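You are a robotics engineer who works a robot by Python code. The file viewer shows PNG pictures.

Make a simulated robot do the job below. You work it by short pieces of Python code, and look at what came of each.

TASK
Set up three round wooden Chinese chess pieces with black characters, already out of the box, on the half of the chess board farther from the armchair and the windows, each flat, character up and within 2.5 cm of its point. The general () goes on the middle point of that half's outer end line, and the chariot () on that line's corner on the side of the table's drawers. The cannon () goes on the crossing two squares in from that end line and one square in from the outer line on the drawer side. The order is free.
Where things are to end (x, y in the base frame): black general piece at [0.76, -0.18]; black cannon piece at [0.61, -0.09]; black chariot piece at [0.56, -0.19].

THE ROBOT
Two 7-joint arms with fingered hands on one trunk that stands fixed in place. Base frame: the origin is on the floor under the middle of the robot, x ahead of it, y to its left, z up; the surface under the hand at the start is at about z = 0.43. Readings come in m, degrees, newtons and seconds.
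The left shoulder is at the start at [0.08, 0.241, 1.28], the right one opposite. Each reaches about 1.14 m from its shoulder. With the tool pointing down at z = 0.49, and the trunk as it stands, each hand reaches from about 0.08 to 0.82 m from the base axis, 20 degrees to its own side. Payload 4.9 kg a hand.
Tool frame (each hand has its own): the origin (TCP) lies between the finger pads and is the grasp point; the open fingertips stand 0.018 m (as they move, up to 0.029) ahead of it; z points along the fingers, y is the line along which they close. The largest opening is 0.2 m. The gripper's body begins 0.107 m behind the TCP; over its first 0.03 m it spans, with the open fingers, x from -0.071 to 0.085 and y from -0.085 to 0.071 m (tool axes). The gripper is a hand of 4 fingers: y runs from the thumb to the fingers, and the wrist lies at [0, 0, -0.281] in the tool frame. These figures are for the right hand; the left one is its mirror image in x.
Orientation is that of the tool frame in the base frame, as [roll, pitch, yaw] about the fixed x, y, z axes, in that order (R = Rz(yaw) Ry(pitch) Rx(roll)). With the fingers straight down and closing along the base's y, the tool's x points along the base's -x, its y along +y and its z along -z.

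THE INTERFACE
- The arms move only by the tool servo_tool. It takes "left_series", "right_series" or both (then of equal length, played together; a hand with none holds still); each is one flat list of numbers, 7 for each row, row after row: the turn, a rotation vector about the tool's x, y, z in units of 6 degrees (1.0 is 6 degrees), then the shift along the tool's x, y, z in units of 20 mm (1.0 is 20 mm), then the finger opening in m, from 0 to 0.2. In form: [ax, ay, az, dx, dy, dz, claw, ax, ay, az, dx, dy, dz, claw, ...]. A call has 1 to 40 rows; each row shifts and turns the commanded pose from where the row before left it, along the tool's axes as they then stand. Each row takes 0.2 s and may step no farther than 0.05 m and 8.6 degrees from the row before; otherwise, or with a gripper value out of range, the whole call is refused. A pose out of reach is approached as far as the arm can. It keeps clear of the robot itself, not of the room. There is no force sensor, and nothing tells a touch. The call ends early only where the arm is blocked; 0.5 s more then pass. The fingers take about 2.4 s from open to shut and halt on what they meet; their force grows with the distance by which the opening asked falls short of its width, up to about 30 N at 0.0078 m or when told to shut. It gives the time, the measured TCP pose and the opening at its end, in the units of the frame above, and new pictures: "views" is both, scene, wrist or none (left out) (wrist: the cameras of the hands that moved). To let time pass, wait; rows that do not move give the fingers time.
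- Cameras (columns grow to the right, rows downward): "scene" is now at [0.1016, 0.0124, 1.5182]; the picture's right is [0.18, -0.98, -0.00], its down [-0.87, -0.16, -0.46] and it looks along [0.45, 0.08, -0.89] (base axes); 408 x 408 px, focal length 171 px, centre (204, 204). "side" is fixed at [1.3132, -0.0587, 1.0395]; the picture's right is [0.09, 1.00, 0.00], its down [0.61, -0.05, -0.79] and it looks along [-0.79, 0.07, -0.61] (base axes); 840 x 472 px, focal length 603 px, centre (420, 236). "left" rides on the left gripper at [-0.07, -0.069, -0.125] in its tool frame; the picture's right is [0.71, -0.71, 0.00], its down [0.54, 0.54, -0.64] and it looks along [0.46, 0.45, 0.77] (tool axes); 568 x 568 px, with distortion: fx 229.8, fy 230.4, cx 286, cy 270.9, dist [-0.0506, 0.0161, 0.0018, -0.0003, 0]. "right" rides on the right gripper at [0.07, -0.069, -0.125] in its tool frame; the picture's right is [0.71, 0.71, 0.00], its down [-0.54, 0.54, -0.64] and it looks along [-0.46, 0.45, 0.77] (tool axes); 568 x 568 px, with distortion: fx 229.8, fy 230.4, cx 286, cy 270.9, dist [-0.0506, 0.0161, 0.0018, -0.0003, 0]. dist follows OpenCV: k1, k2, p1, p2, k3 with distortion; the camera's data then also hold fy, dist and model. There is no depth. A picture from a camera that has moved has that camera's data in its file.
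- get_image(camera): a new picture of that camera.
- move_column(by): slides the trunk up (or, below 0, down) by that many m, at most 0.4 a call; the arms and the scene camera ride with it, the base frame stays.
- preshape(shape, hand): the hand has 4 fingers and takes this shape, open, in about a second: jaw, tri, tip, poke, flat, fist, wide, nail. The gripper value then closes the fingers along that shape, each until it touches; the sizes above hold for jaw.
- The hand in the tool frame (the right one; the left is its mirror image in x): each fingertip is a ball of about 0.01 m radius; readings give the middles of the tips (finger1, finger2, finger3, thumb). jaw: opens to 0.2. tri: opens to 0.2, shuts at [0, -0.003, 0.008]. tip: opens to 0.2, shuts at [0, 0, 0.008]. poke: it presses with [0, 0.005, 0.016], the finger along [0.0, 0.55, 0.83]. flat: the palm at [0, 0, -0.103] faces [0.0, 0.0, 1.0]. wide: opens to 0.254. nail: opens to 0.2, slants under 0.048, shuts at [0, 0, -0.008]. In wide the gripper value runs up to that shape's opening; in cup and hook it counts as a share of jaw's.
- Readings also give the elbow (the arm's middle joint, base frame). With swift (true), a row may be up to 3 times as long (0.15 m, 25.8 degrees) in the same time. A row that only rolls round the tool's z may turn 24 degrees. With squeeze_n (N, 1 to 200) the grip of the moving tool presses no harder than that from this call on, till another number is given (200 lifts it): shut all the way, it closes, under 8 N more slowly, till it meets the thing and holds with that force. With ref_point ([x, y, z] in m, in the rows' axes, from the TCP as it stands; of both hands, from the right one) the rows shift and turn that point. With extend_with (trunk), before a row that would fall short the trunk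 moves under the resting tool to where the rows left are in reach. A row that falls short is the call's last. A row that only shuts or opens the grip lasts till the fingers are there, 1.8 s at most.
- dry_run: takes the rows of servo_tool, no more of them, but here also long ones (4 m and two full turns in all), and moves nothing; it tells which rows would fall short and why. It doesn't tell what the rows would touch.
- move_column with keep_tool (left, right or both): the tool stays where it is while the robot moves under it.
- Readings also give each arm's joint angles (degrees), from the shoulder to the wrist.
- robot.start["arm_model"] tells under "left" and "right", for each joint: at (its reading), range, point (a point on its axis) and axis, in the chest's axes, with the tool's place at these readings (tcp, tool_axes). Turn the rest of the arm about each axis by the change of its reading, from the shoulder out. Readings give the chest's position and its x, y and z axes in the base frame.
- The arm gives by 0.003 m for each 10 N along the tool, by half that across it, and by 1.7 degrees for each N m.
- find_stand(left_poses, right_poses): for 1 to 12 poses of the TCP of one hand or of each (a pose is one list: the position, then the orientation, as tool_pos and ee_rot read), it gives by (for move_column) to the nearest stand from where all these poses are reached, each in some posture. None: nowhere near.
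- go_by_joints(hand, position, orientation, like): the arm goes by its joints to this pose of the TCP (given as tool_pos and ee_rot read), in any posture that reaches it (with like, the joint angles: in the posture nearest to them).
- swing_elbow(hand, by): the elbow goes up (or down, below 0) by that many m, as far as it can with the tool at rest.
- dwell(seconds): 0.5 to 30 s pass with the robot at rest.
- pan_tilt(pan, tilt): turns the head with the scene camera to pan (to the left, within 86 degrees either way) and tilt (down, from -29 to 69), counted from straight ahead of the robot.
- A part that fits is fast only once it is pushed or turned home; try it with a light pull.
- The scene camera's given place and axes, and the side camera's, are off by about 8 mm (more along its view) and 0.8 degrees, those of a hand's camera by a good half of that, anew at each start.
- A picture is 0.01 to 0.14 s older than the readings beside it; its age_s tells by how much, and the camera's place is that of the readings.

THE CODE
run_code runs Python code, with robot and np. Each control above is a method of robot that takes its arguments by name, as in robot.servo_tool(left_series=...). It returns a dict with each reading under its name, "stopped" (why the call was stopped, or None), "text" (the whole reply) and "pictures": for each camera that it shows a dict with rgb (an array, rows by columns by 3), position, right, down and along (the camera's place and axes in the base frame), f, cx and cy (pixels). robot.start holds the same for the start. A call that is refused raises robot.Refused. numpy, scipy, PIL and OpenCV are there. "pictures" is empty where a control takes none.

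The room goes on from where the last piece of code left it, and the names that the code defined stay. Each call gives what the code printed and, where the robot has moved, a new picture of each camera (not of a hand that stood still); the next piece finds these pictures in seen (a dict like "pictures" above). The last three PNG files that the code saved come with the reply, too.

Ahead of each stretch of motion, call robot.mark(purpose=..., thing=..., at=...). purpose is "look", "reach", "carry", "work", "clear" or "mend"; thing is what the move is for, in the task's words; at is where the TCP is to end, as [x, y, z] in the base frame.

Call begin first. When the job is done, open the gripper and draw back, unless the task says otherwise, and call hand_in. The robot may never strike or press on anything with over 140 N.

Request:
begin()

```text
The code runs in /workdir/runs/start0.
clock: 0.0
left_tool_pos: [0.5481, 0.2091, 0.6962]
left_ee_rot: [180.0, 0.3, 179.9]
left_grip_width: 0.2
left_shape: jaw
left_fingertips: [[-0.11, 0.0006, 0.0077], [-0.0002, 0.1102, 0.0075], [0.11, 0.0001, 0.008], [-0.0011, -0.11, 0.0072]]
left_joint angles: [12.6, 4.6, -17.3, 111.2, 1.5, -115.2, 95.3]
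left_elbow: [0.1593, 0.2458, 0.8372]
right_tool_pos: [0.52, -0.2727, 0.6916]
right_ee_rot: [-180.0, -0.2, 180.0]
right_grip_width: 0.1997
right_shape: jaw
right_fingertips: [[0.1095, 0.0002, 0.0082], [-0.0009, 0.1088, 0.0078], [-0.1097, 0.0006, 0.0083], [-0.0006, -0.1104, 0.0086]]
right_joint angles: [10.4, 0.8, -6.3, 114.6, 0.1, -115.2, -94.1]
right_elbow: [0.1265, -0.2468, 0.8359]
trunk travel left (down, up): [-0.298, 0.542]
chest position: [0.005, -0.0005, 1.2802]
chest axes: [[1.0, 0.0, -0.0029], [0.0, 1.0, 0.0001], [0.0029, -0.0001, 1.0]]
head pan, tilt: [10.6, 62.7]
at 0 s; pictures: scene, right, left, side
```

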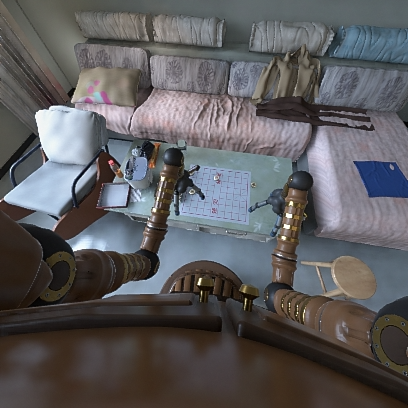

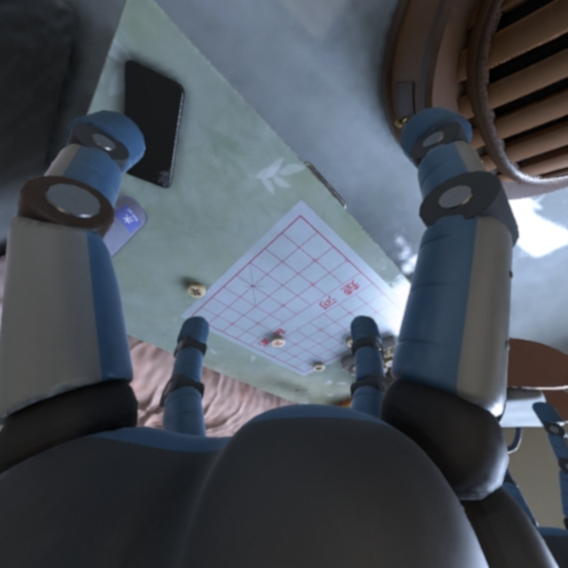

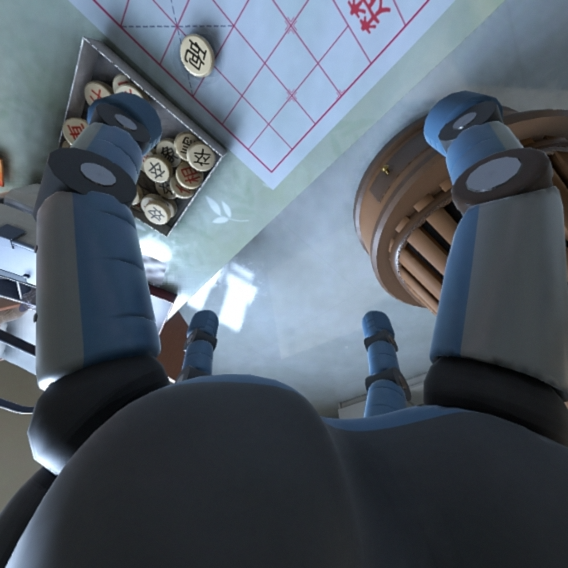

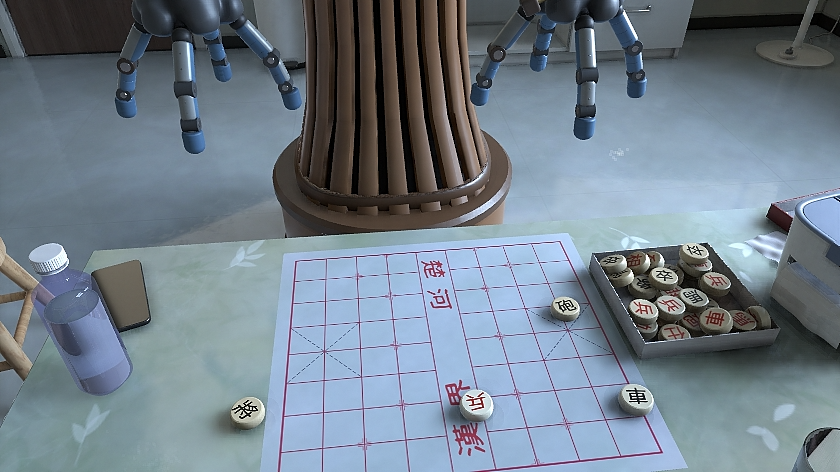

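```python
from PIL import Image
import cv2
S=robot.start
print(S.keys())
for k,p in S['pictures'].items():
    print(k,{a:(b if a!='rgb' else b.shape) for a,b in p.items()})
print(S['arm_model'])
side=S['pictures']['side']['rgb']
def crop(img,cx,cy,r,s=6):
    x0=int(cx-r);y0=int(cy-r)
    im=Image.fromarray(img).crop((x0,y0,x0+2*r,y0+2*r)).resize((2*r*s,2*r*s),Image.BICUBIC)
    return im
W=Image.new('RGB',(4*360,360))
for i,(x,y) in enumerate([(247,412),(476,404),(565,308),(636,399)]):
    W.paste(crop(side,x,y,30),(i*360,0))
W.save('a.png')
Image.fromarray(side).resize((1680,944),Image.BICUBIC).save('b.png')
Image.fromarray(S['pictures']['scene']['rgb']).crop((90,120,330,260)).resize((1440,840),Image.BICUBIC).save('c.png')
```

```text
dict_keys(['stopped', 'text', 'clock', 'left_tool_pos', 'left_ee_rot', 'left_grip_width', 'left_shape', 'left_fingertips', 'left_joint angles', 'left_elbow', 'right_tool_pos', 'right_ee_rot', 'right_grip_width', 'right_shape', 'right_fingertips', 'right_joint angles', 'right_elbow', 'trunk travel left (down, up)', 'chest position', 'chest axes', 'head pan, tilt', 'pictures', 'arm_model'])
scene {'position': array([0.1016, 0.0124, 1.5182]), 'right': array([ 1.843e-01, -9.829e-01, -7.000e-04]), 'down': array([-0.8744, -0.1637, -0.4567]), 'along': array([ 0.4488,  0.0848, -0.8896]), 'f': 171.4, 'cx': 204.0, 'cy': 204.0, 'age_s': 0.022, 'rgb': (408, 408, 3)}
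right {'position': array([ 0.4515, -0.3437,  0.8153]), 'right': array([-0.7071,  0.7072, -0.0013]), 'down': array([0.5415, 0.5425, 0.6422]), 'along': array([ 0.4549,  0.4534, -0.7666]), 'f': 229.8, 'cx': 286.0, 'cy': 270.9, 'fy': 230.4, 'dist': array([-0.0506,  0.0161,  0.0018, -0.0003,  0.    ]), 'model': 'radial', 'age_s': 0.019, 'rgb': (568, 568, 3)}
left {'position': array([0.6147, 0.1406, 0.8226]), 'right': array([-0.7073, -0.707 , -0.0026]), 'down': array([-0.5432,  0.5411,  0.6419]), 'along': array([-0.4524,  0.4554, -0.7668]), 'f': 229.8, 'cx': 286.0, 'cy': 270.9, 'fy': 230.4, 'dist': array([-0.0506,  0.0161,  0.0018, -0.0003,  0.    ]), 'model': 'radial', 'age_s': 0.038, 'rgb': (568, 568, 3)}
side {'position': array([ 1.3132, -0.0587,  1.0395]), 'right': array([0.0886, 0.9961, 0.    ]), 'down': array([ 0.6072, -0.054 , -0.7927]), 'along': array([-0.7896,  0.0703, -0.6096]), 'f': 603.1, 'cx': 420.0, 'cy': 236.0, 'age_s': 0.027, 'rgb': (472, 840, 3)}
{'left': {'at': [12.57, 4.61, -17.27, 111.18, 1.5, -115.25, 95.29], 'range': [[-107.0, 107.0], [-66.0, 124.0], [-147.0, 147.0], [2.0, 147.0], [-164.0, 164.0], [-115.0, 115.0], [-172.0, 172.0]], 'point': [[0.076, 0.2411, 0.1106], [0.0763, 0.2411, 0.0003], [0.0872, 0.2434, -0.1334], [0.1538, 0.2454, -0.442], [0.2902, 0.2339, -0.422], [0.542, 0.2105, -0.3001], [0.5426, 0.2105, -0.3701]], 'axis': [[-0.0029, 0.0001, 1.0], [0.2176, -0.976, 0.0008], [-0.0812, -0.0173, 0.9965], [-0.0809, -0.9964, -0.0239], [-0.897, 0.0833, -0.4342], [-0.0923, -0.9957, -0.0003], [-0.0085, 0.0005, 1.0]], 'slides': [False, False, False, False, False, False, False], 'tcp': [0.5444, 0.2104, -0.5808], 'tool_axes': [[-1.0, 0.0001, -0.0085], [0.0001, 1.0, -0.0005], [0.0085, -0.0005, -1.0]]}, 'right': {'at': [10.39, 0.75, -6.27, 114.56, 0.1, -115.2, -94.07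], 'range': [[-107.0, 107.0], [-66.0, 124.0], [-147.0, 147.0], [2.0, 147.0], [-164.0, 164.0], [-115.0, 115.0], [-172.0, 172.0]], 'point': [[0.076, -0.2408, 0.1107], [0.0763, -0.2408, 0.0004], [0.0784, -0.2411, -0.1337], [0.1247, -0.2449, -0.4461], [0.2614, -0.2547, -0.4267], [0.5142, -0.2727, -0.3059], [0.5145, -0.2727, -0.3759]], 'axis': [[0.0029, -0.0001, -1.0], [-0.1803, -0.9836, -0.0004], [0.0158, -0.0025, -0.9999], [-0.0717, -0.9974, 0.0014], [0.9005, -0.0642, 0.43], [-0.071, -0.9975, -0.0003], [0.0047, -0.0001, -1.0]], 'slides': [False, False, False, False, False, False, False], 'tcp': [0.5155, -0.2727, -0.5866], 'tool_axes': [[-1.0, 0.0001, -0.0047], [0.0001, 1.0, -0.0001], [0.0047, -0.0001, -1.0]]}}
at 0 s; pictures: a.png, b.png, c.png
```

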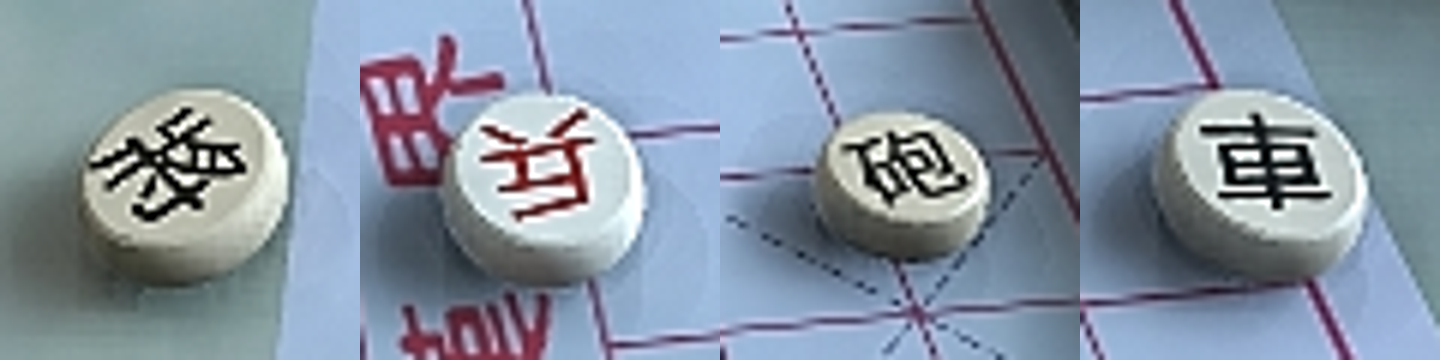

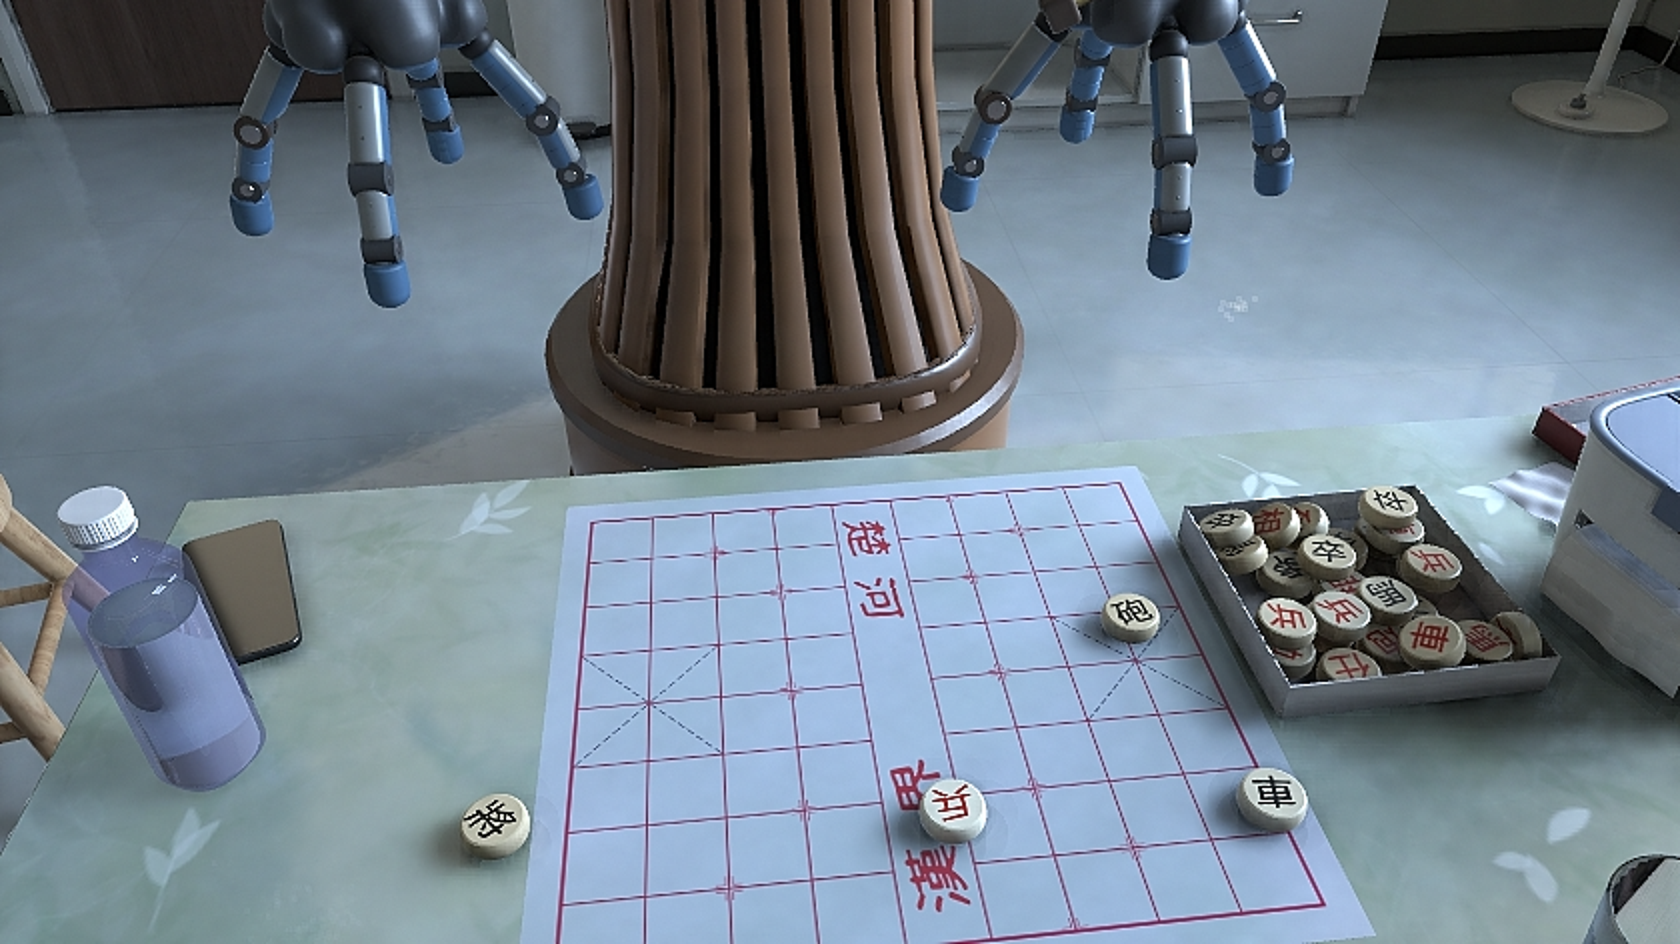

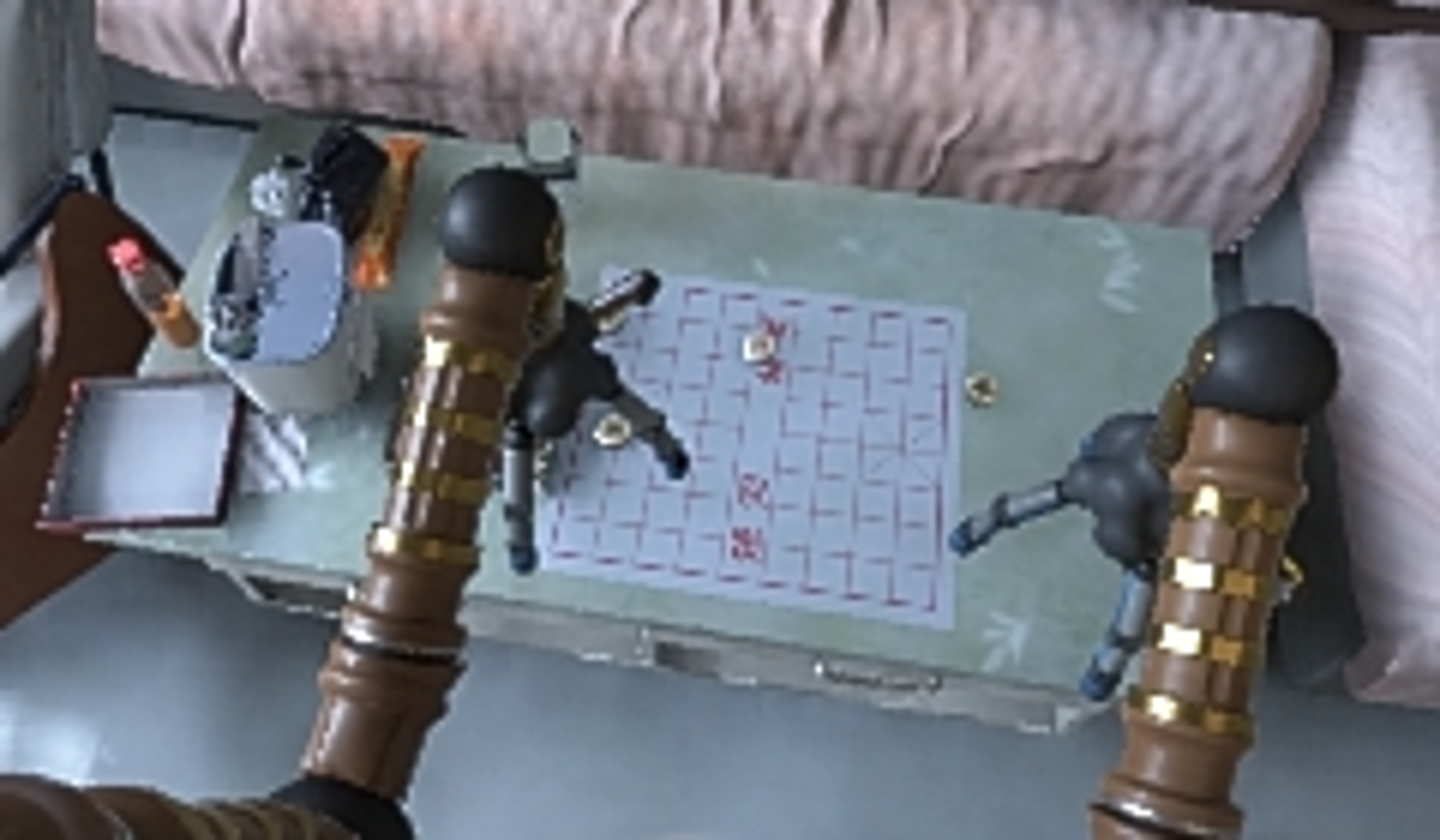

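```python
def ray(p,u,v):
    if 'dist' in p:
        K=np.array([[p['f'],0,p['cx']],[0,p['fy'],p['cy']],[0,0,1]])
        x,y=cv2.undistortPointsIter(np.array([[[u,v]]],float),K,np.array(p['dist']),None,None,(3,100,1e-9))[0,0]
    else:
        x=(u-p['cx'])/p['f'];y=(v-p['cy'])/p['f']
    d=p['along']+x*p['right']+y*p['down']
    return np.array(p['position']),d/np.linalg.norm(d)
def bp(p,u,v,z):
    o,d=ray(p,u,v);return o+d*(z-o[2])/d[2]
def proj(p,X):
    X=np.array(X,float)-p['position']
    c=np.array([X@p['right'],X@p['down'],X@p['along']])
    x,y=c[0]/c[2],c[1]/c[2]
    if 'dist' in p:
        k1,k2,p1,p2,k3=p['dist'];r2=x*x+y*y
        f=1+k1*r2+k2*r2*r2
        x,y=x*f+2*p1*x*y+p2*(r2+2*x*x),y*f+p1*(r2+2*y*y)+2*p2*x*y
        return np.array([p['f']*x+p['cx'],p['fy']*y+p['cy']])
    return np.array([p['f']*x+p['cx'],p['f']*y+p['cy']])
def tri(rs):
    A=np.zeros((3,3));b=np.zeros(3)
    for o,d in rs:
        M=np.eye(3)-np.outer(d,d);A+=M;b+=M@o
    X=np.linalg.solve(A,b)
    return X,[np.linalg.norm(np.cross(X-o,d)) for o,d in rs]
P0=S['pictures']
for n,(u,v) in dict(gen=(247.5,409.5),sold=(476.3,402),can=(565.5,305.5),cha=(636.5,396.5)).items():
    print(n,bp(P0['side'],u,v,0.447))
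for n,(u,v) in dict(c00=(591/2,522/2),c09=(1123/2,483/2),c89=(1324/2,905/2),mid=(576/2,708/2),can=(716/2,553/2),pal=(649/2,703/2),pal2=(1135/2,659/2)).items():
    print(n,bp(P0['side'],u,v,0.43))
Image.fromarray(P0['right']['rgb']).crop((150,170,430,420)).resize((1400,1250),Image.BICUBIC).save('a.png')
Image.fromarray(P0['left']['rgb']).crop((60,0,460,260)).resize((1600,1040),Image.BICUBIC).save('b.png')
```

```text
gen [ 0.86031644 -0.22148848  0.447     ]
sold [0.87357709 0.04753643 0.447     ]
can [0.72297943 0.19859535 0.447     ]
cha [0.88269929 0.2398817  0.447     ]
c00 [ 0.57063499 -0.18920933  0.43      ]
c09 [0.55899394 0.24120734 0.43      ]
c89 [0.94778688 0.24845567 0.43      ]
mid [ 0.76308546 -0.18485762  0.43      ]
can [ 0.61625118 -0.09155285  0.43      ]
pal [ 0.76298888 -0.13696576  0.43      ]
pal2 [0.75254247 0.1955398  0.43      ]
at 0 s; pictures: a.png, b.png
```

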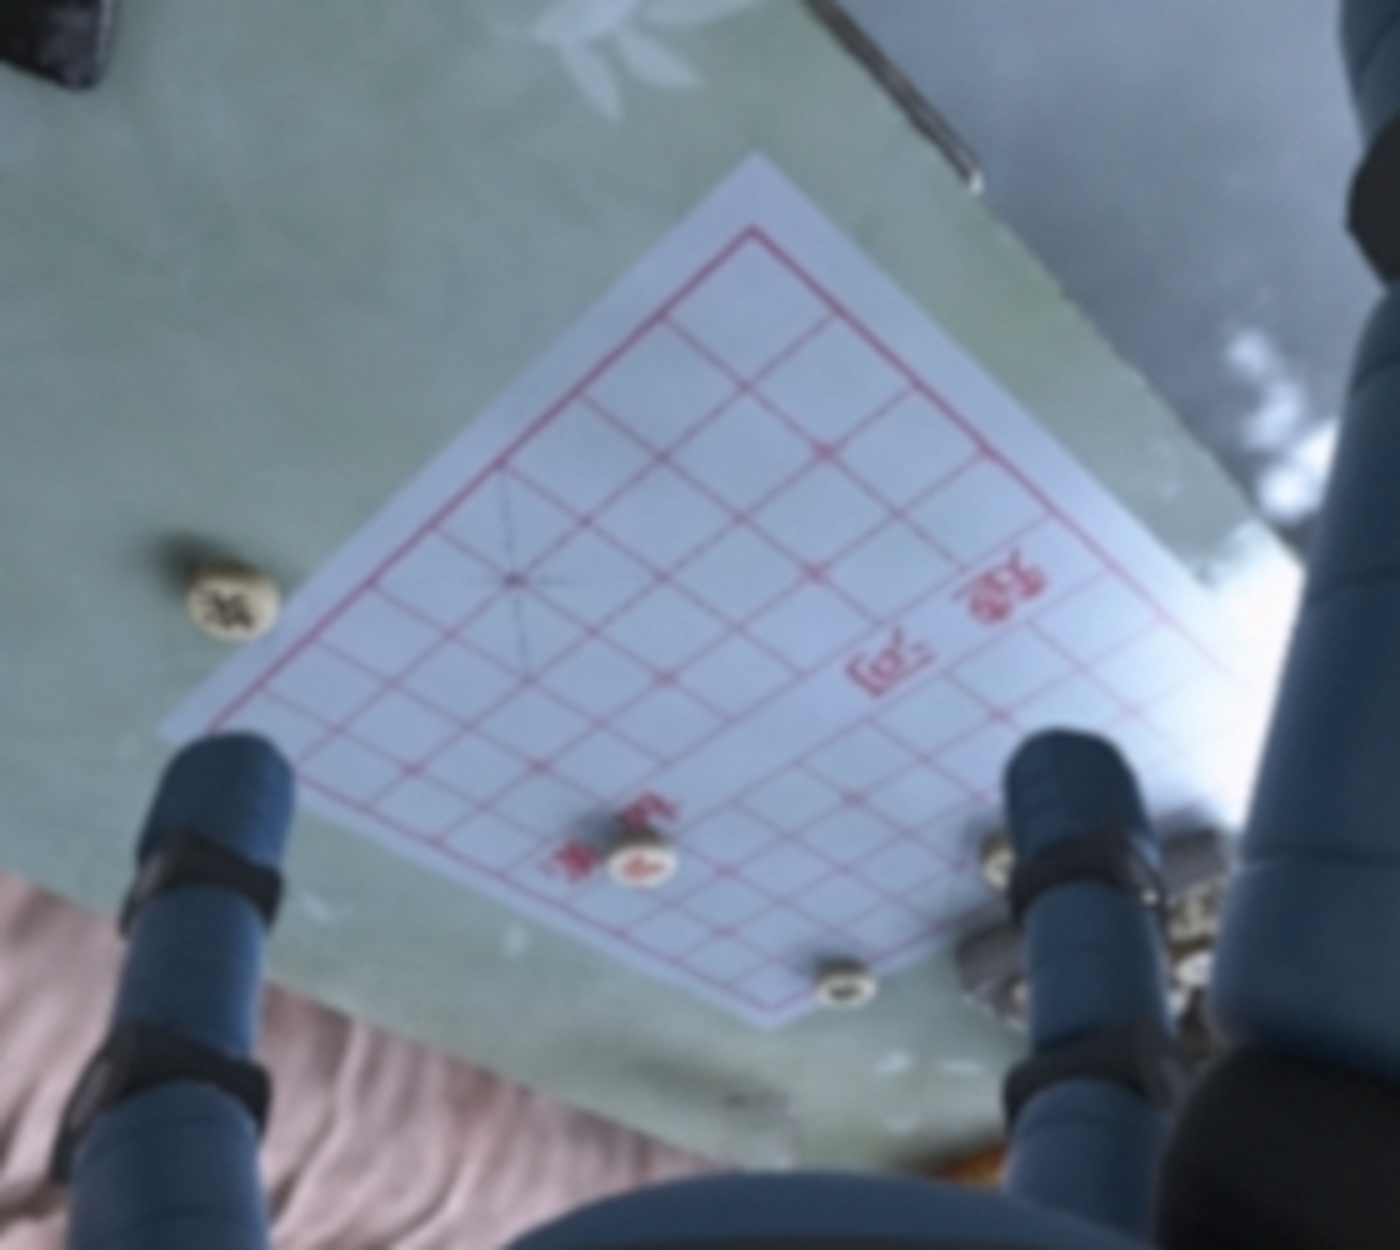

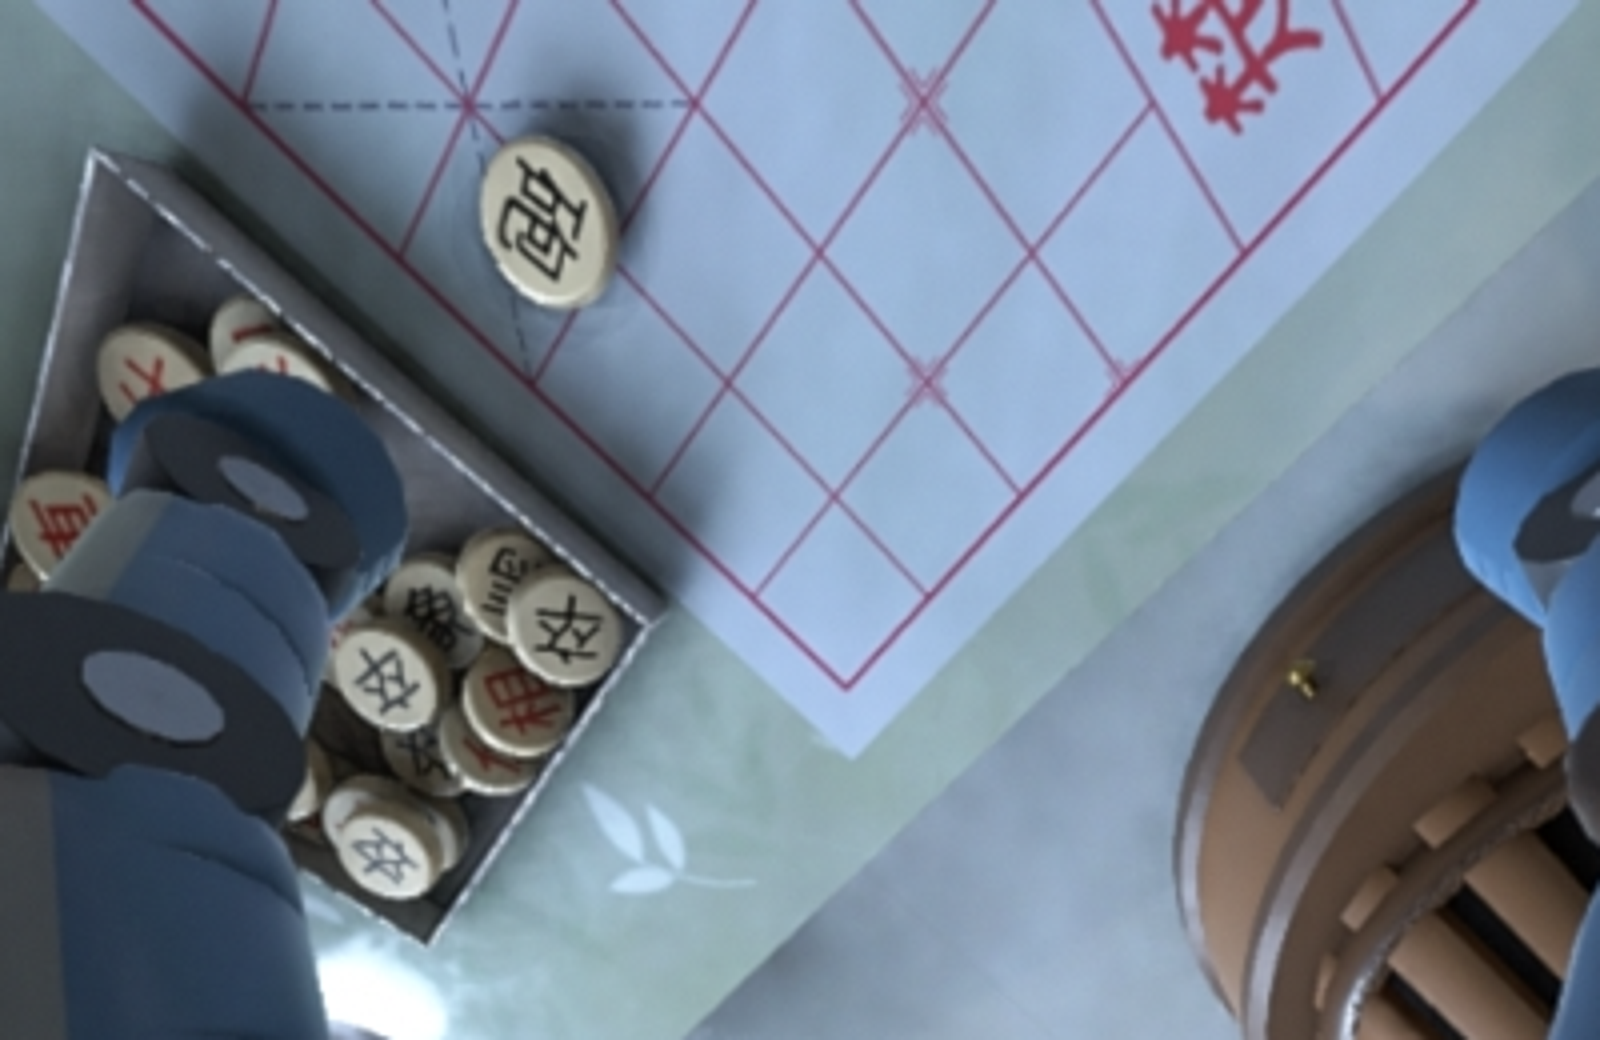

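```python
from scipy.optimize import least_squares
from scipy.spatial.transform import Rotation as Rot
obs={'side':[((0,0),591,522),((0,9),1123,483),((8,9),1324,905),((4,1),649,703),((4,8),1135,659),((1,2),716,553),((7,2),729,888),((2,3),781,592),((4,3),792,690),((6,3),805,810),((2,6),971,577),((4,6),1000,672),((6,6),1035,789),((1,7),1018,529),((7,7),1133,848),((8,6),1075,925)],
'right':[((0,0),752,230),((1,0),662,316),((2,0),579,393),((3,0),501,462),((4,0),433,524),((5,0),371,582),((4,1),513,580),((1,2),826,452),((2,3),815,573),((4,3),666,679),((6,3),540,767),((7,2),413,769),((2,6),1000,715),((4,6),853,799),((8,9),770,1010)],
'left':[((0,9),847,688),((1,9),756,597),((2,9),651,496),((3,9),533,383),((4,9),401,257),((5,9),245,103),((4,8),469,105),((3,7),695,103),((2,6),923,101),((1,7),927,382),((0,6),1126,381),((0,5),1244,251),((0,4),1382,100),((1,5),1152,103)]}
conv={'side':lambda u,v:(u/2,v/2),'right':lambda u,v:(150+u/5,170+v/5),'left':lambda u,v:(60+u/4,v/4)}
def corr(p,d):
    # d: shift and turn in the camera's own axes
    q=dict(p);A=np.array([p['right'],p['down'],p['along']]).T
    B=A@Rot.from_rotvec(d[3:]).as_matrix()
    q['position']=p['position']+A@d[:3];q['right'],q['down'],q['along']=B.T
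    return q
def gp(g,i,j):
    c,s=np.cos(g[3]),np.sin(g[3]);a,b=i*g[4],j*g[5]
    return np.array([g[0]+c*a-s*b,g[1]+s*a+c*b,g[2]])
cams=['side','right','left']
def res(x):
    g=x[:6];r=[]
    for k,c in enumerate(cams):
        d=x[6+6*k:12+6*k];q=corr(P0[c],d)
        for (ij,u,v) in obs[c]:
            r+=list((proj(q,gp(g,*ij))-conv[c](u,v))/0.4)
        f=1 if c=='side' else 0.55
        r+=list(d[:3]/(0.005*f))+list(d[3:]/np.radians(0.5*f))
    r+=[(g[2]-0.43)/0.004]
    for ij,t in [((4,0),(0.76,-0.18)),((1,2),(0.61,-0.09)),((0,0),(0.56,-0.19))]:
        r+=list((gp(g,*ij)[:2]-t)/0.003)
    return np.array(r)
x0=np.r_[0.565,-0.19,0.43,0,0.048,0.048,np.zeros(18)]
sol=least_squares(res,x0,x_scale=0.01)
g=sol.x[:6];D={c:sol.x[6+6*k:12+6*k] for k,c in enumerate(cams)}
print(g,sol.cost,np.sqrt(np.diag(np.linalg.inv(sol.jac.T@sol.jac)))[:6])
for c in cams:print(c,D[c][:3].round(4),np.degrees(D[c][3:]).round(2))
print(res(sol.x).round(1))
Q={c:corr(P0[c],D[c]) for c in cams}
for ij in [(4,0),(1,2),(0,0)]:print(ij,gp(g,*ij))
print('gen',tri([ray(Q['side'],217+186/6,382+163/6),ray(Q['right'],150+231/5,170+607/5)]))
print('can',tri([ray(Q['side'],535+(905-720)/6,278+168/6),ray(Q['left'],60+546/4,222/4)]))
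print('cha',tri([ray(Q['side'],606+(1267-1080)/6,369+163/6),ray(Q['right'],150+846/5,170+988/5)]))
print('sol',tri([ray(Q['side'],446+(543-360)/6,374+168/6),ray(Q['right'],150+642/5,170+864/5)]))
```

```text
[ 0.56246646 -0.18812744  0.43162758  0.01768243  0.048865    0.04764927] 61.07907413322306 [0.00137775 0.00135791 0.00236274 0.00286941 0.00022691 0.00022042]
side [ 0.002   0.0001 -0.001 ] [ 0.32 -0.06  0.45]
right [ 0.0032 -0.0004  0.0002] [0.32 0.27 0.01]
left [-0.0024 -0.0008  0.0001] [ 0.13 -0.12 -0.34]
[ 1.7  0.3 -3.7 -0.2 -0.8 -1.9  0.2 -0.5  1.2  1.3 -1.6  0.3 -0.1 -0.7
  0.4 -0.5 -0.4  0.2 -1.  -0.6  1.4 -1.   0.3 -0.1 -1.  -1.9  2.2  0.8
 -0.  -1.6  1.3  5.9  0.4  0.  -0.2  0.6 -0.1  0.9  1.   0.4 -0.4 -0.5
 -0.8 -0.6  0.1 -0.3 -0.6  0.5 -1.1  0.6  1.6  0.   0.1  0.9 -0.2  0.2
  0.3 -0.7  0.1 -0.4  0.3 -0.3 -0.5  0.1  0.3 -0.1  0.2 -0.2  1.2 -0.1
  0.1  1.2  1.   0.   0.1 -1.5 -1.4 -0.8 -0.9  0.1 -0.   1.1 -0.4  0.5
 -0.8  1.5  0.7 -0.2  1.  -0.5  0.9 -0.2  0.2 -1.1 -0.1  0.2 -0.   1.2
 -0.3  0.7  0.5 -1.4 -0.9 -0.3  0.   0.5 -0.4 -1.2  0.4 -0.7 -1.6 -0.1
 -0.7  0.8  0.6]
(4, 0) [ 0.75789592 -0.18467141  0.43162758]
(1, 2) [ 0.6096388  -0.09197978  0.43162758]
(0, 0) [ 0.56246646 -0.18812744  0.43162758]
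gen (array([ 0.85152183, -0.22392983,  0.4444109 ]), [np.float64(0.0010442261010286688), np.float64(0.0010442261010287224)])
can (array([0.71753951, 0.2012714 , 0.44473906]), [np.float64(9.695416349448034e-05), np.float64(9.695416349440864e-05)])
cha (array([0.87689344, 0.24346274, 0.44300389]), [np.float64(4.7463232139926845e-05), np.float64(4.7463232139738994e-05)])
sol (array([0.8669073 , 0.04893217, 0.44385645]), [np.float64(0.00024573937542272825), np.float64(0.000245739375422704)])
at 0 s; pictures: none, as the robot has not moved
```

```python
from PIL import ImageDraw
pcs={'gen':np.array([0.8515,-0.2239]),'can':np.array([0.7175,0.2013]),'cha':np.array([0.8769,0.2435]),'sol':np.array([0.8669,0.0489])}
zt=g[2]
def overlay(p,c,r,z0,z1,R=26,s=14):
    uv=proj(p,[c[0],c[1],(z0+z1)/2]);x0=int(uv[0])-R;y0=int(uv[1])-R
    im=Image.fromarray(p['rgb']).crop((x0,y0,x0+2*R,y0+2*R)).resize((2*R*s,2*R*s),Image.BICUBIC)
    d=ImageDraw.Draw(im)
    for z,col in((z0,'lime'),(z1,'red')):
        for a in np.linspace(0,2*np.pi,48):
            u,v=(proj(p,[c[0]+r*np.cos(a),c[1]+r*np.sin(a),z])-[x0,y0])*s
            d.ellipse([u-2,v-2,u+2,v+2],fill=col)
    return im
W=Image.new('RGB',(728*2,728*2))
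for i,(cam,n) in enumerate([('side','gen'),('side','cha'),('side','can'),('left','can')]):
    W.paste(overlay(Q[cam],pcs[n],0.019,zt,zt+0.0135),((i%2)*728,(i//2)*728))
W.save('a.png')
for n,(u,v,z) in dict(bot=(208/2,745/2,zt),ph1=(281/2,520/2,zt+.008),ph2=(300/2,645/2,zt+.008),box1=(1283/2,716/2,zt),box2=(1545/2,690/2,zt),box3=(1178/2,540/2,zt)).items():
    print(n,bp(Q['side'],u,v,z))
print('box rim',tri([ray(Q['side'],1288/2,684/2),ray(Q['left'],60+93/4,150/4)]),tri([ray(Q['side'],1183/2,506/2),ray(Q['left'],60+647/4,626/4)]))
b=bp(Q['side'],208/2,745/2,zt)
for z in (0.56,0.58,0.6,0.62,0.64):print(z,bp(Q['side'],96/2,505/2,z))
down=[180,0,180]
print(robot.find_stand(left_poses=[[0.877,0.2435,0.445]+down,[0.7175,0.2013,0.445]+down,[0.562,-0.188,0.445]+down,[0.61,-0.092,0.445]+down],right_poses=[[0.8515,-0.224,0.445]+down,[0.758,-0.185,0.445]+down]))
```

```text
bot [ 0.76536007 -0.4194853   0.43162758]
ph1 [ 0.54488761 -0.430424    0.43962758]
ph2 [ 0.68713329 -0.37951188  0.43962758]
box1 [0.80979478 0.27789702 0.43162758]
box2 [0.80503265 0.46067342 0.43162758]
box3 [0.62997212 0.26528983 0.43162758]
box rim (array([0.81053867, 0.27480589, 0.463549  ]), [np.float64(0.0009522238000994843), np.float64(0.0009522238000995337)]) (array([0.62572901, 0.26726014, 0.46233137]), [np.float64(0.001758704982657454), np.float64(0.001758704982657457)])
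0.56 [ 0.67160904 -0.47790085  0.56      ]
0.58 [ 0.69838218 -0.4603542   0.58      ]
0.6 [ 0.72515532 -0.44280756  0.6       ]
0.62 [ 0.75192845 -0.42526091  0.62      ]
0.64 [ 0.77870159 -0.40771426  0.64      ]
{'stopped': None, 'text': 'by: None', 'by': None, 'pictures': {}}
at 0 s; pictures: scene, side, a.png
```

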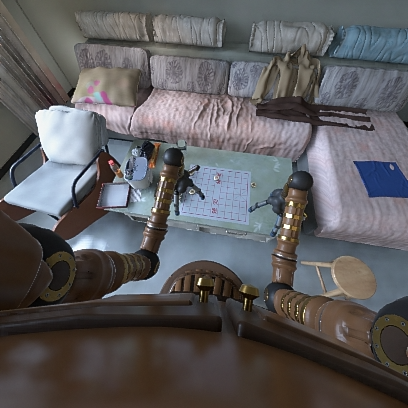

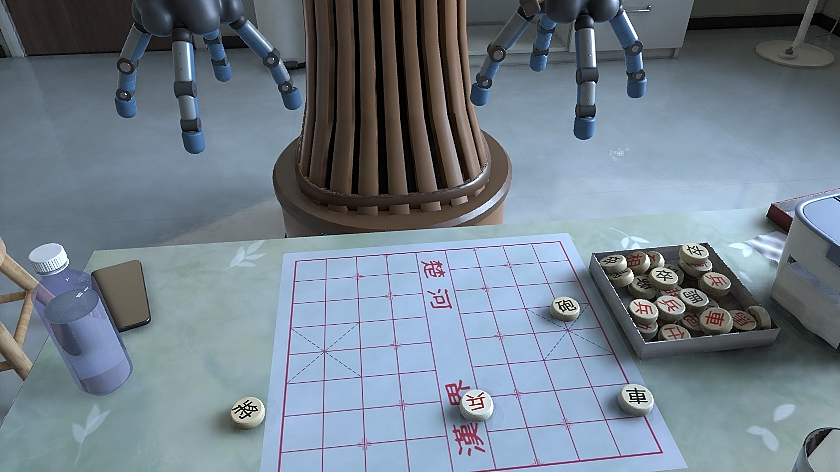

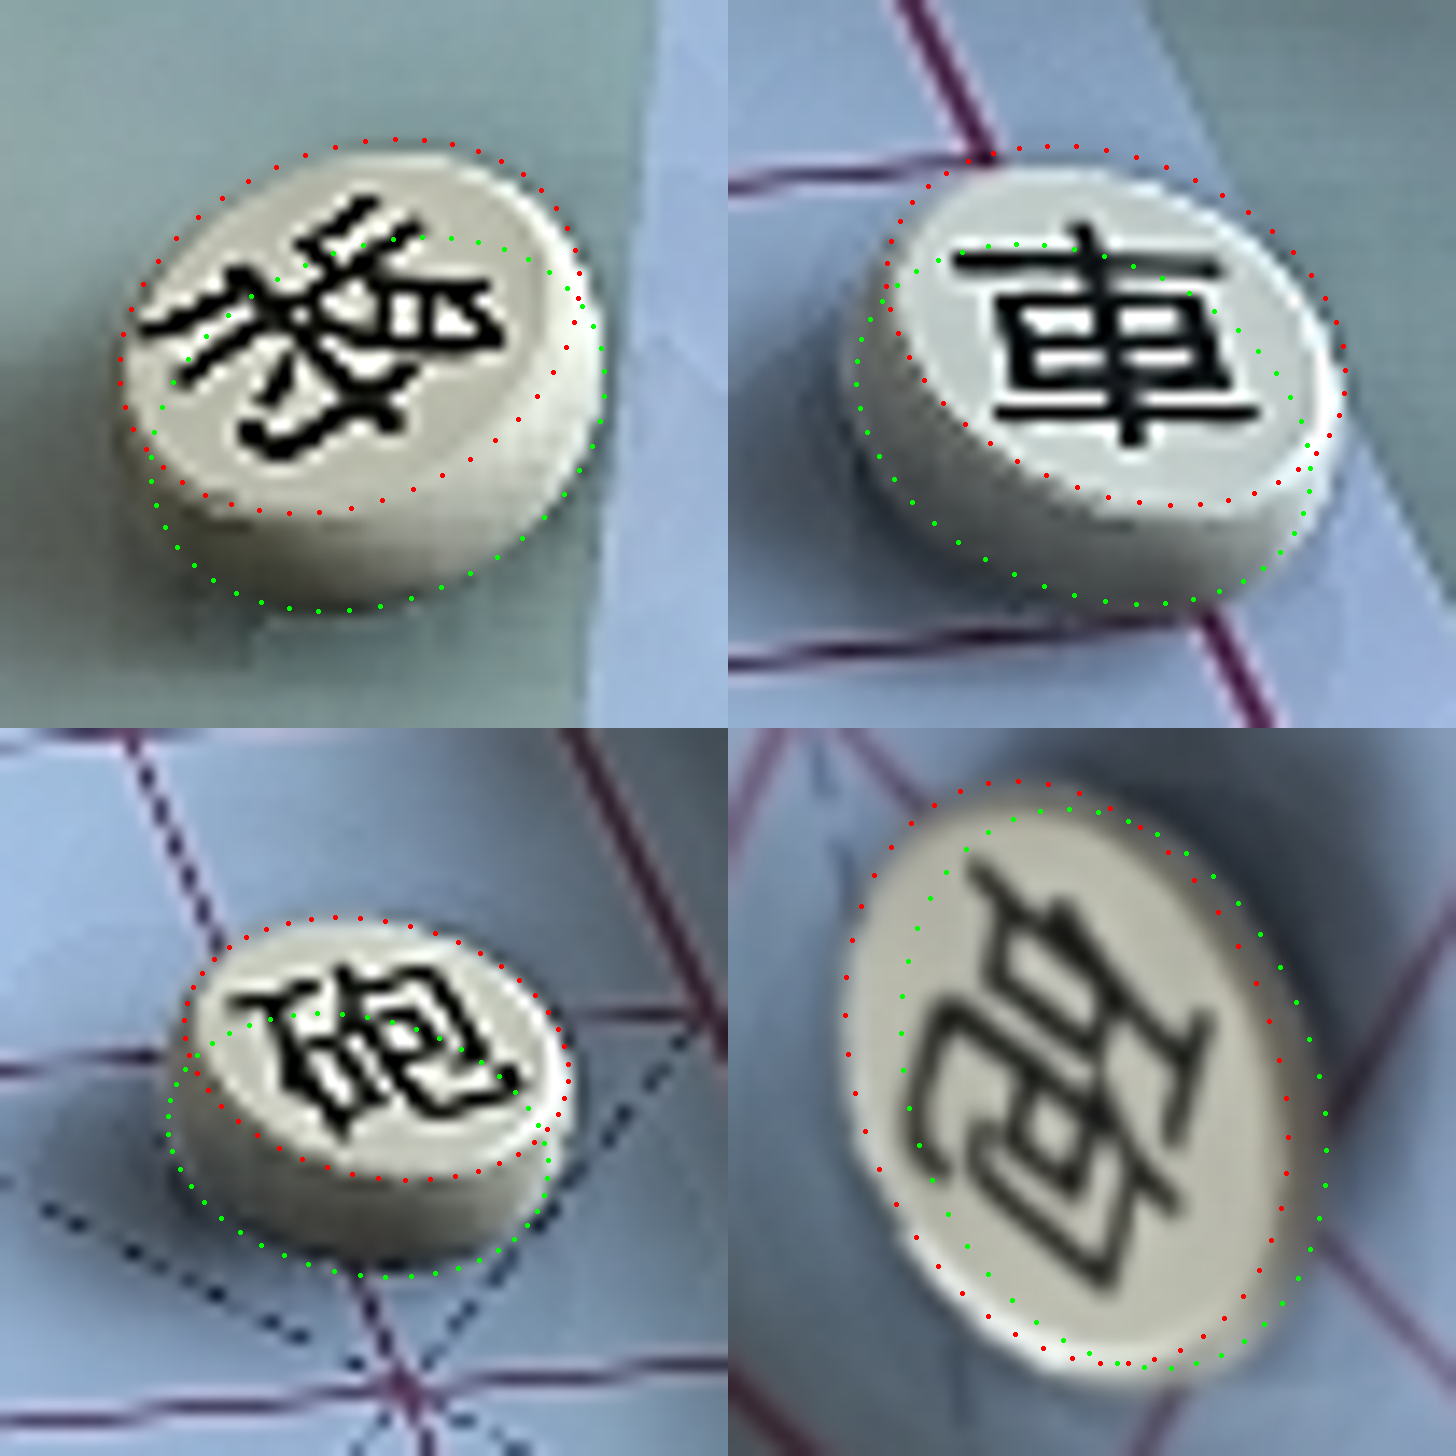

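```python
for h,p in [('left',[0.877,0.2435]),('left',[0.7175,0.2013]),('left',[0.562,-0.188]),('left',[0.61,-0.092]),('right',[0.8515,-0.224]),('right',[0.758,-0.185]),('right',[0.7175,0.2013]),('right',[0.61,-0.092]),('right',[0.562,-0.188])]:
    print(h,p,[robot.find_stand(**{h+'_poses':[p+[z]+down]})['by'] for z in (0.45,0.52)])
# own arm model
AM=S['arm_model']
def fk(h,q,chest):
    m=AM[h];R=np.eye(3);t=np.zeros(3);pts=[]
    for a,p,q0,qq in zip(m['axis'],m['point'],m['at'],q):
        a=np.array(a)/np.linalg.norm(a);p=np.array(p);pts.append(R@p+t+chest)
        Ri=Rot.from_rotvec(a*np.radians(qq-q0)).as_matrix()
        t=R@(p-Ri@p)+t;R=R@Ri
    return R@np.array(m['tcp'])+t+chest,R@np.array(m['tool_axes']).T,pts
def ik(h,pos,Rm,chest,q0):
    lo,hi=np.array(AM[h]['range']).T
    def f(q):
        p,R,_=fk(h,q,chest)
        return np.r_[(p-pos)*1000,np.degrees(Rot.from_matrix(R.T@Rm).as_rotvec())*3,(q-q0)*0.004]
    s=least_squares(f,np.clip(q0,lo+.01,hi-.01),bounds=(lo,hi))
    return s.x,np.linalg.norm(s.fun[:3]),np.linalg.norm(s.fun[3:6])/3
def Rd(yaw=0):return Rot.from_euler('xyz',[180,0,180+yaw],degrees=True).as_matrix()
for dz in (-0.15,-0.2,-0.25,-0.29):
    ch=np.array([0.005,0,1.28+dz]);print('dz',dz)
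    for h,p in [('left',[0.877,0.2435]),('left',[0.7175,0.2013]),('left',[0.562,-0.188]),('left',[0.61,-0.092]),('right',[0.8515,-0.224]),('right',[0.758,-0.185])]:
        for z in (0.45,0.53):
            q,e,er=ik(h,np.array(p+[z]),Rd(),ch,np.array(AM[h]['at']));print('  ',h,p,z,q.round(0),round(e,1),round(er,1))
```

```text
left [0.877, 0.2435] [None, None]
left [0.7175, 0.2013] [-0.2, -0.2]
left [0.562, -0.188] [-0.2, -0.2]
left [0.61, -0.092] [-0.2, -0.2]
right [0.8515, -0.224] [None, -0.2]
right [0.758, -0.185] [-0.2, -0.2]
right [0.7175, 0.2013] [None, None]
right [0.61, -0.092] [-0.2, -0.1]
right [0.562, -0.188] [-0.1, 0.0]
dz -0.15
   left [0.877, 0.2435] 0.45 [  2.  58. -20.  11.  18. -64.  92.] 8.9 4.1
   left [0.877, 0.2435] 0.53 [  3.  56. -11.  25.   9. -81.  92.] 0.0 0.0
   left [0.7175, 0.2013] 0.45 [  7.  25. -16.  70.   7. -94.  98.] 0.0 0.0
   left [0.7175, 0.2013] 0.53 [   7.   26.  -15.   80.    7. -105.   99.] 0.0 0.0
   left [0.562, -0.188] 0.45 [-28.  26. -22.  68.  10. -93. 138.] 0.0 0.0
   left [0.562, -0.188] 0.53 [ -28.   27.  -21.   78.   10. -104.  139.] 0.0 0.0
   left [0.61, -0.092] 0.45 [-18.  24. -21.  73.   9. -95. 128.] 0.0 0.0
   left [0.61, -0.092] 0.53 [ -18.   25.  -21.   82.    9. -105.  129.] 0.0 0.0
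   right [0.8515, -0.224] 0.45 [ -1.  57.  -6.  11.   6. -68. -88.] 1.3 0.6
   right [0.8515, -0.224] 0.53 [  0.  48.  -4.  41.   3. -89. -87.] 0.0 0.0
   right [0.758, -0.185] 0.45 [ -1.  31.  -6.  60.   3. -90. -83.] 0.0 0.0
   right [0.758, -0.185] 0.53 [  -1.   31.   -6.   70.    3. -101.  -83.] 0.0 0.0
dz -0.2
   left [0.877, 0.2435] 0.45 [  2.  61. -14.  11.  13. -71.  91.] 1.6 0.8
   left [0.877, 0.2435] 0.53 [  4.  53. -11.  38.   9. -91.  93.] 0.0 0.0
   left [0.7175, 0.2013] 0.45 [   7.   25.  -16.   76.    7. -101.   98.] 0.0 0.0
   left [0.7175, 0.2013] 0.53 [   7.   27.  -15.   85.    7. -111.   99.] 0.0 0.0
   left [0.562, -0.188] 0.45 [ -28.   27.  -21.   75.   10. -100.  139.] 0.0 0.0
   left [0.562, -0.188] 0.53 [ -28.   29.  -20.   83.   10. -110.  139.] 0.0 0.0
   left [0.61, -0.092] 0.45 [ -18.   24.  -21.   79.    9. -102.  129.] 0.0 0.0
   left [0.61, -0.092] 0.53 [ -18.   26.  -20.   87.    9. -112.  129.] 0.0 0.0
   right [0.8515, -0.224] 0.45 [  0.  49.  -4.  34.   3. -83. -88.] 0.0 0.0
   right [0.8515, -0.224] 0.53 [  1.  47.  -4.  49.   3. -96. -87.] 0.0 0.0
   right [0.758, -0.185] 0.45 [ -1.  31.  -6.  67.   3. -98. -83.] 0.0 0.0
   right [0.758, -0.185] 0.53 [  -1.   32.   -6.   76.    3. -108.  -83.] 0.0 0.0
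dz -0.25
   left [0.877, 0.2435] 0.45 [  3.  54. -11.  31.   9. -85.  93.] 0.0 0.0
   left [0.877, 0.2435] 0.53 [  4.  53. -11.  45.   9. -98.  94.] 0.0 0.0
   left [0.7175, 0.2013] 0.45 [   7.   26.  -15.   82.    7. -107.   99.] 0.0 0.0
   left [0.7175, 0.2013] 0.53 [  20.   32.  -34.   88.   19. -115.  108.] 0.0 0.0
   left [0.562, -0.188] 0.45 [ -28.   28.  -21.   80.   10. -106.  139.] 0.0 0.0
   left [0.562, -0.188] 0.53 [ -22.   32.  -30.   87.   17. -115.  145.] 0.0 0.0
   left [0.61, -0.092] 0.45 [ -18.   25.  -20.   84.    9. -108.  129.] 0.0 0.0
   left [0.61, -0.092] 0.53 [  -4.   33.  -41.   91.   23. -115.  140.] 0.0 0.0
   right [0.8515, -0.224] 0.45 [  0.  47.  -4.  45.   3. -92. -87.] 0.0 0.0
   right [0.8515, -0.224] 0.53 [   1.   48.   -4.   55.    3. -103.  -87.] 0.0 0.0
   right [0.758, -0.185] 0.45 [  -1.   31.   -6.   73.    3. -104.  -83.] 0.0 0.0
   right [0.758, -0.185] 0.53 [  -1.   34.   -6.   80.    3. -114.  -83.] 0.0 0.0
dz -0.29
   left [0.877, 0.2435] 0.45 [  4.  53. -11.  40.   9. -92.  93.] 0.0 0.0
   left [0.877, 0.2435] 0.53 [   5.   54.  -11.   50.    9. -103.   94.] 0.0 0.0
   left [0.7175, 0.2013] 0.45 [   7.   28.  -15.   85.    7. -112.   99.] 0.0 0.0
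   left [0.7175, 0.2013] 0.53 [  30.   40.  -51.   91.   34. -115.  119.] 0.0 0.0
   left [0.562, -0.188] 0.45 [ -28.   29.  -20.   84.   10. -111.  139.] 0.0 0.0
   left [0.562, -0.188] 0.53 [ -10.   40.  -49.   90.   33. -115.  156.] 0.0 0.0
   left [0.61, -0.092] 0.45 [ -18.   26.  -19.   88.    9. -113.  129.] 0.0 0.0
   left [0.61, -0.092] 0.53 [   4.   40.  -55.   93.   36. -115.  150.] 0.0 0.0
   right [0.8515, -0.224] 0.45 [  1.  47.  -4.  51.   3. -98. -87.] 0.0 0.0
   right [0.8515, -0.224] 0.53 [   1.   49.   -4.   58.    3. -107.  -87.] 0.0 0.0
   right [0.758, -0.185] 0.45 [  -1.   32.   -6.   77.    3. -109.  -83.] 0.0 0.0
   right [0.758, -0.185] 0.53 [  17.   40.  -35.   82.   24. -115.  -69.] 0.0 0.0
at 0 s; pictures: scene, side
```

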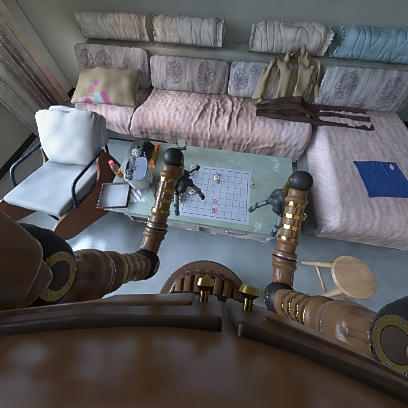

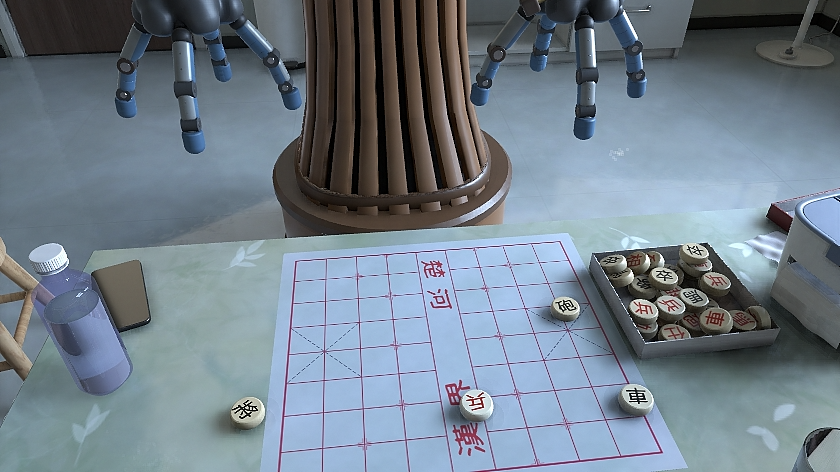

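```python
from scipy.spatial.transform import Slerp
from scipy.interpolate import PchipInterpolator
last=dict(S)
def pose(h,r=None):
    r=r or last
    return np.array(r[h+'_tool_pos'],float),Rot.from_euler('xyz',r[h+'_ee_rot'],degrees=True).as_matrix()
cmd={h:(*pose(h),0.2) for h in('left','right')}
def path(h,wps,R1=None,w1=None,n=None,vmax=0.04,turn=(0,1),grip=(0,1),start=None):
    """smooth path through waypoints; returns list of (p,R,w)"""
    p0,R0,w0=start or cmd[h]
    R1=R0 if R1 is None else R1; w1=w0 if w1 is None else w1
    P=np.array([p0]+[np.array(w,float) for w in wps])
    s=np.r_[0,np.cumsum(np.linalg.norm(np.diff(P,axis=0),axis=1)+1e-6)]
    f=PchipInterpolator(s,P,axis=0) if len(P)>2 else (lambda t:P[0]+(P[1]-P[0])*t/s[-1])
    if n is None:n=max(2,int(np.ceil(1.4*s[-1]/vmax)))
    sl=Slerp([0,1],Rot.from_matrix([R0,R1]));out=[]
    for k in range(1,n+1):
        t=k/n;e=0.25*t+0.75*(3*t*t-2*t**3)
        a=np.clip((e-turn[0])/(turn[1]-turn[0]),0,1);b=np.clip((t-grip[0])/(grip[1]-grip[0]),0,1)
        out.append((np.array(f(e*s[-1])),sl(a).as_matrix(),w0+(w1-w0)*b))
    return out
def rows(h,pts):
    p,R,_=cmd[h];o=[]
    for q,Rq,w in pts:
        o+=list(np.degrees(Rot.from_matrix(R.T@Rq).as_rotvec())/6)+list(R.T@(q-p)/0.02)+[float(w)]
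        p,R=q,Rq
    return [float(v) for v in o]
def show(r,hs=('left','right')):
    print('stopped',r['stopped'],'t',r['clock'],'chest',r.get('chest position'))
    for h in hs:
        print(h,r[h+'_tool_pos'],r[h+'_ee_rot'],'cmd',cmd[h][0].round(4),'w',r[h+'_grip_width'],'q',r[h+'_joint angles'],'elb',r[h+'_elbow']);print('   tips',r[h+'_fingertips'])
def go(left=None,right=None,dry=False,**kw):
    global last
    d={h:p for h,p in(('left',left),('right',right)) if p}
    n=max(len(p) for p in d.values())
    d={h:p+[p[-1]]*(n-len(p)) for h,p in d.items()}
    a={h+'_series':rows(h,p) for h,p in d.items()}
    if dry:
        print(robot.dry_run(**a)['text']);return
    r=robot.servo_tool(**a,**kw);last=r
    for h,p in d.items():cmd[h]=p[-1]
    show(r,tuple(d));return r
print('cup',tri([ray(Q['side'],835,445),ray(P0['scene'],181.7,144.2)]))
L=path('left',[[0.86,0.2435,0.80]],Rd(-45),0.066,n=11,grip=(0,0.85))
Rr=path('right',[[0.845,-0.224,0.80]],Rd(-45),0.066,n=11,grip=(0,0.85))
go(L,Rr,dry=True)
```

```text
cup (array([1.037559  , 0.34845731, 0.5713811 ]), [np.float64(0.013657409939761424), np.float64(0.013657409939761308)])
right hand would fall short: row 2 (row 2: joint 6 at its end (1 is at the shoulder); short by 0.025 m and 3.0 degrees; another posture of the arm reaches the last pose; with extend_with the robot looks for a place from which the rows are in reach)
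left fingertips at the last pose, as now bent (base frame): [[0.938, 0.168, 0.792], [0.937, 0.323, 0.792], [0.782, 0.323, 0.792], [0.782, 0.167, 0.792]]
right fingertips at the last pose, as now bent (base frame): [[0.766, -0.147, 0.792], [0.92, -0.147, 0.793], [0.921, -0.301, 0.793], [0.766, -0.302, 0.792]]
at 0 s; pictures: scene, side
```

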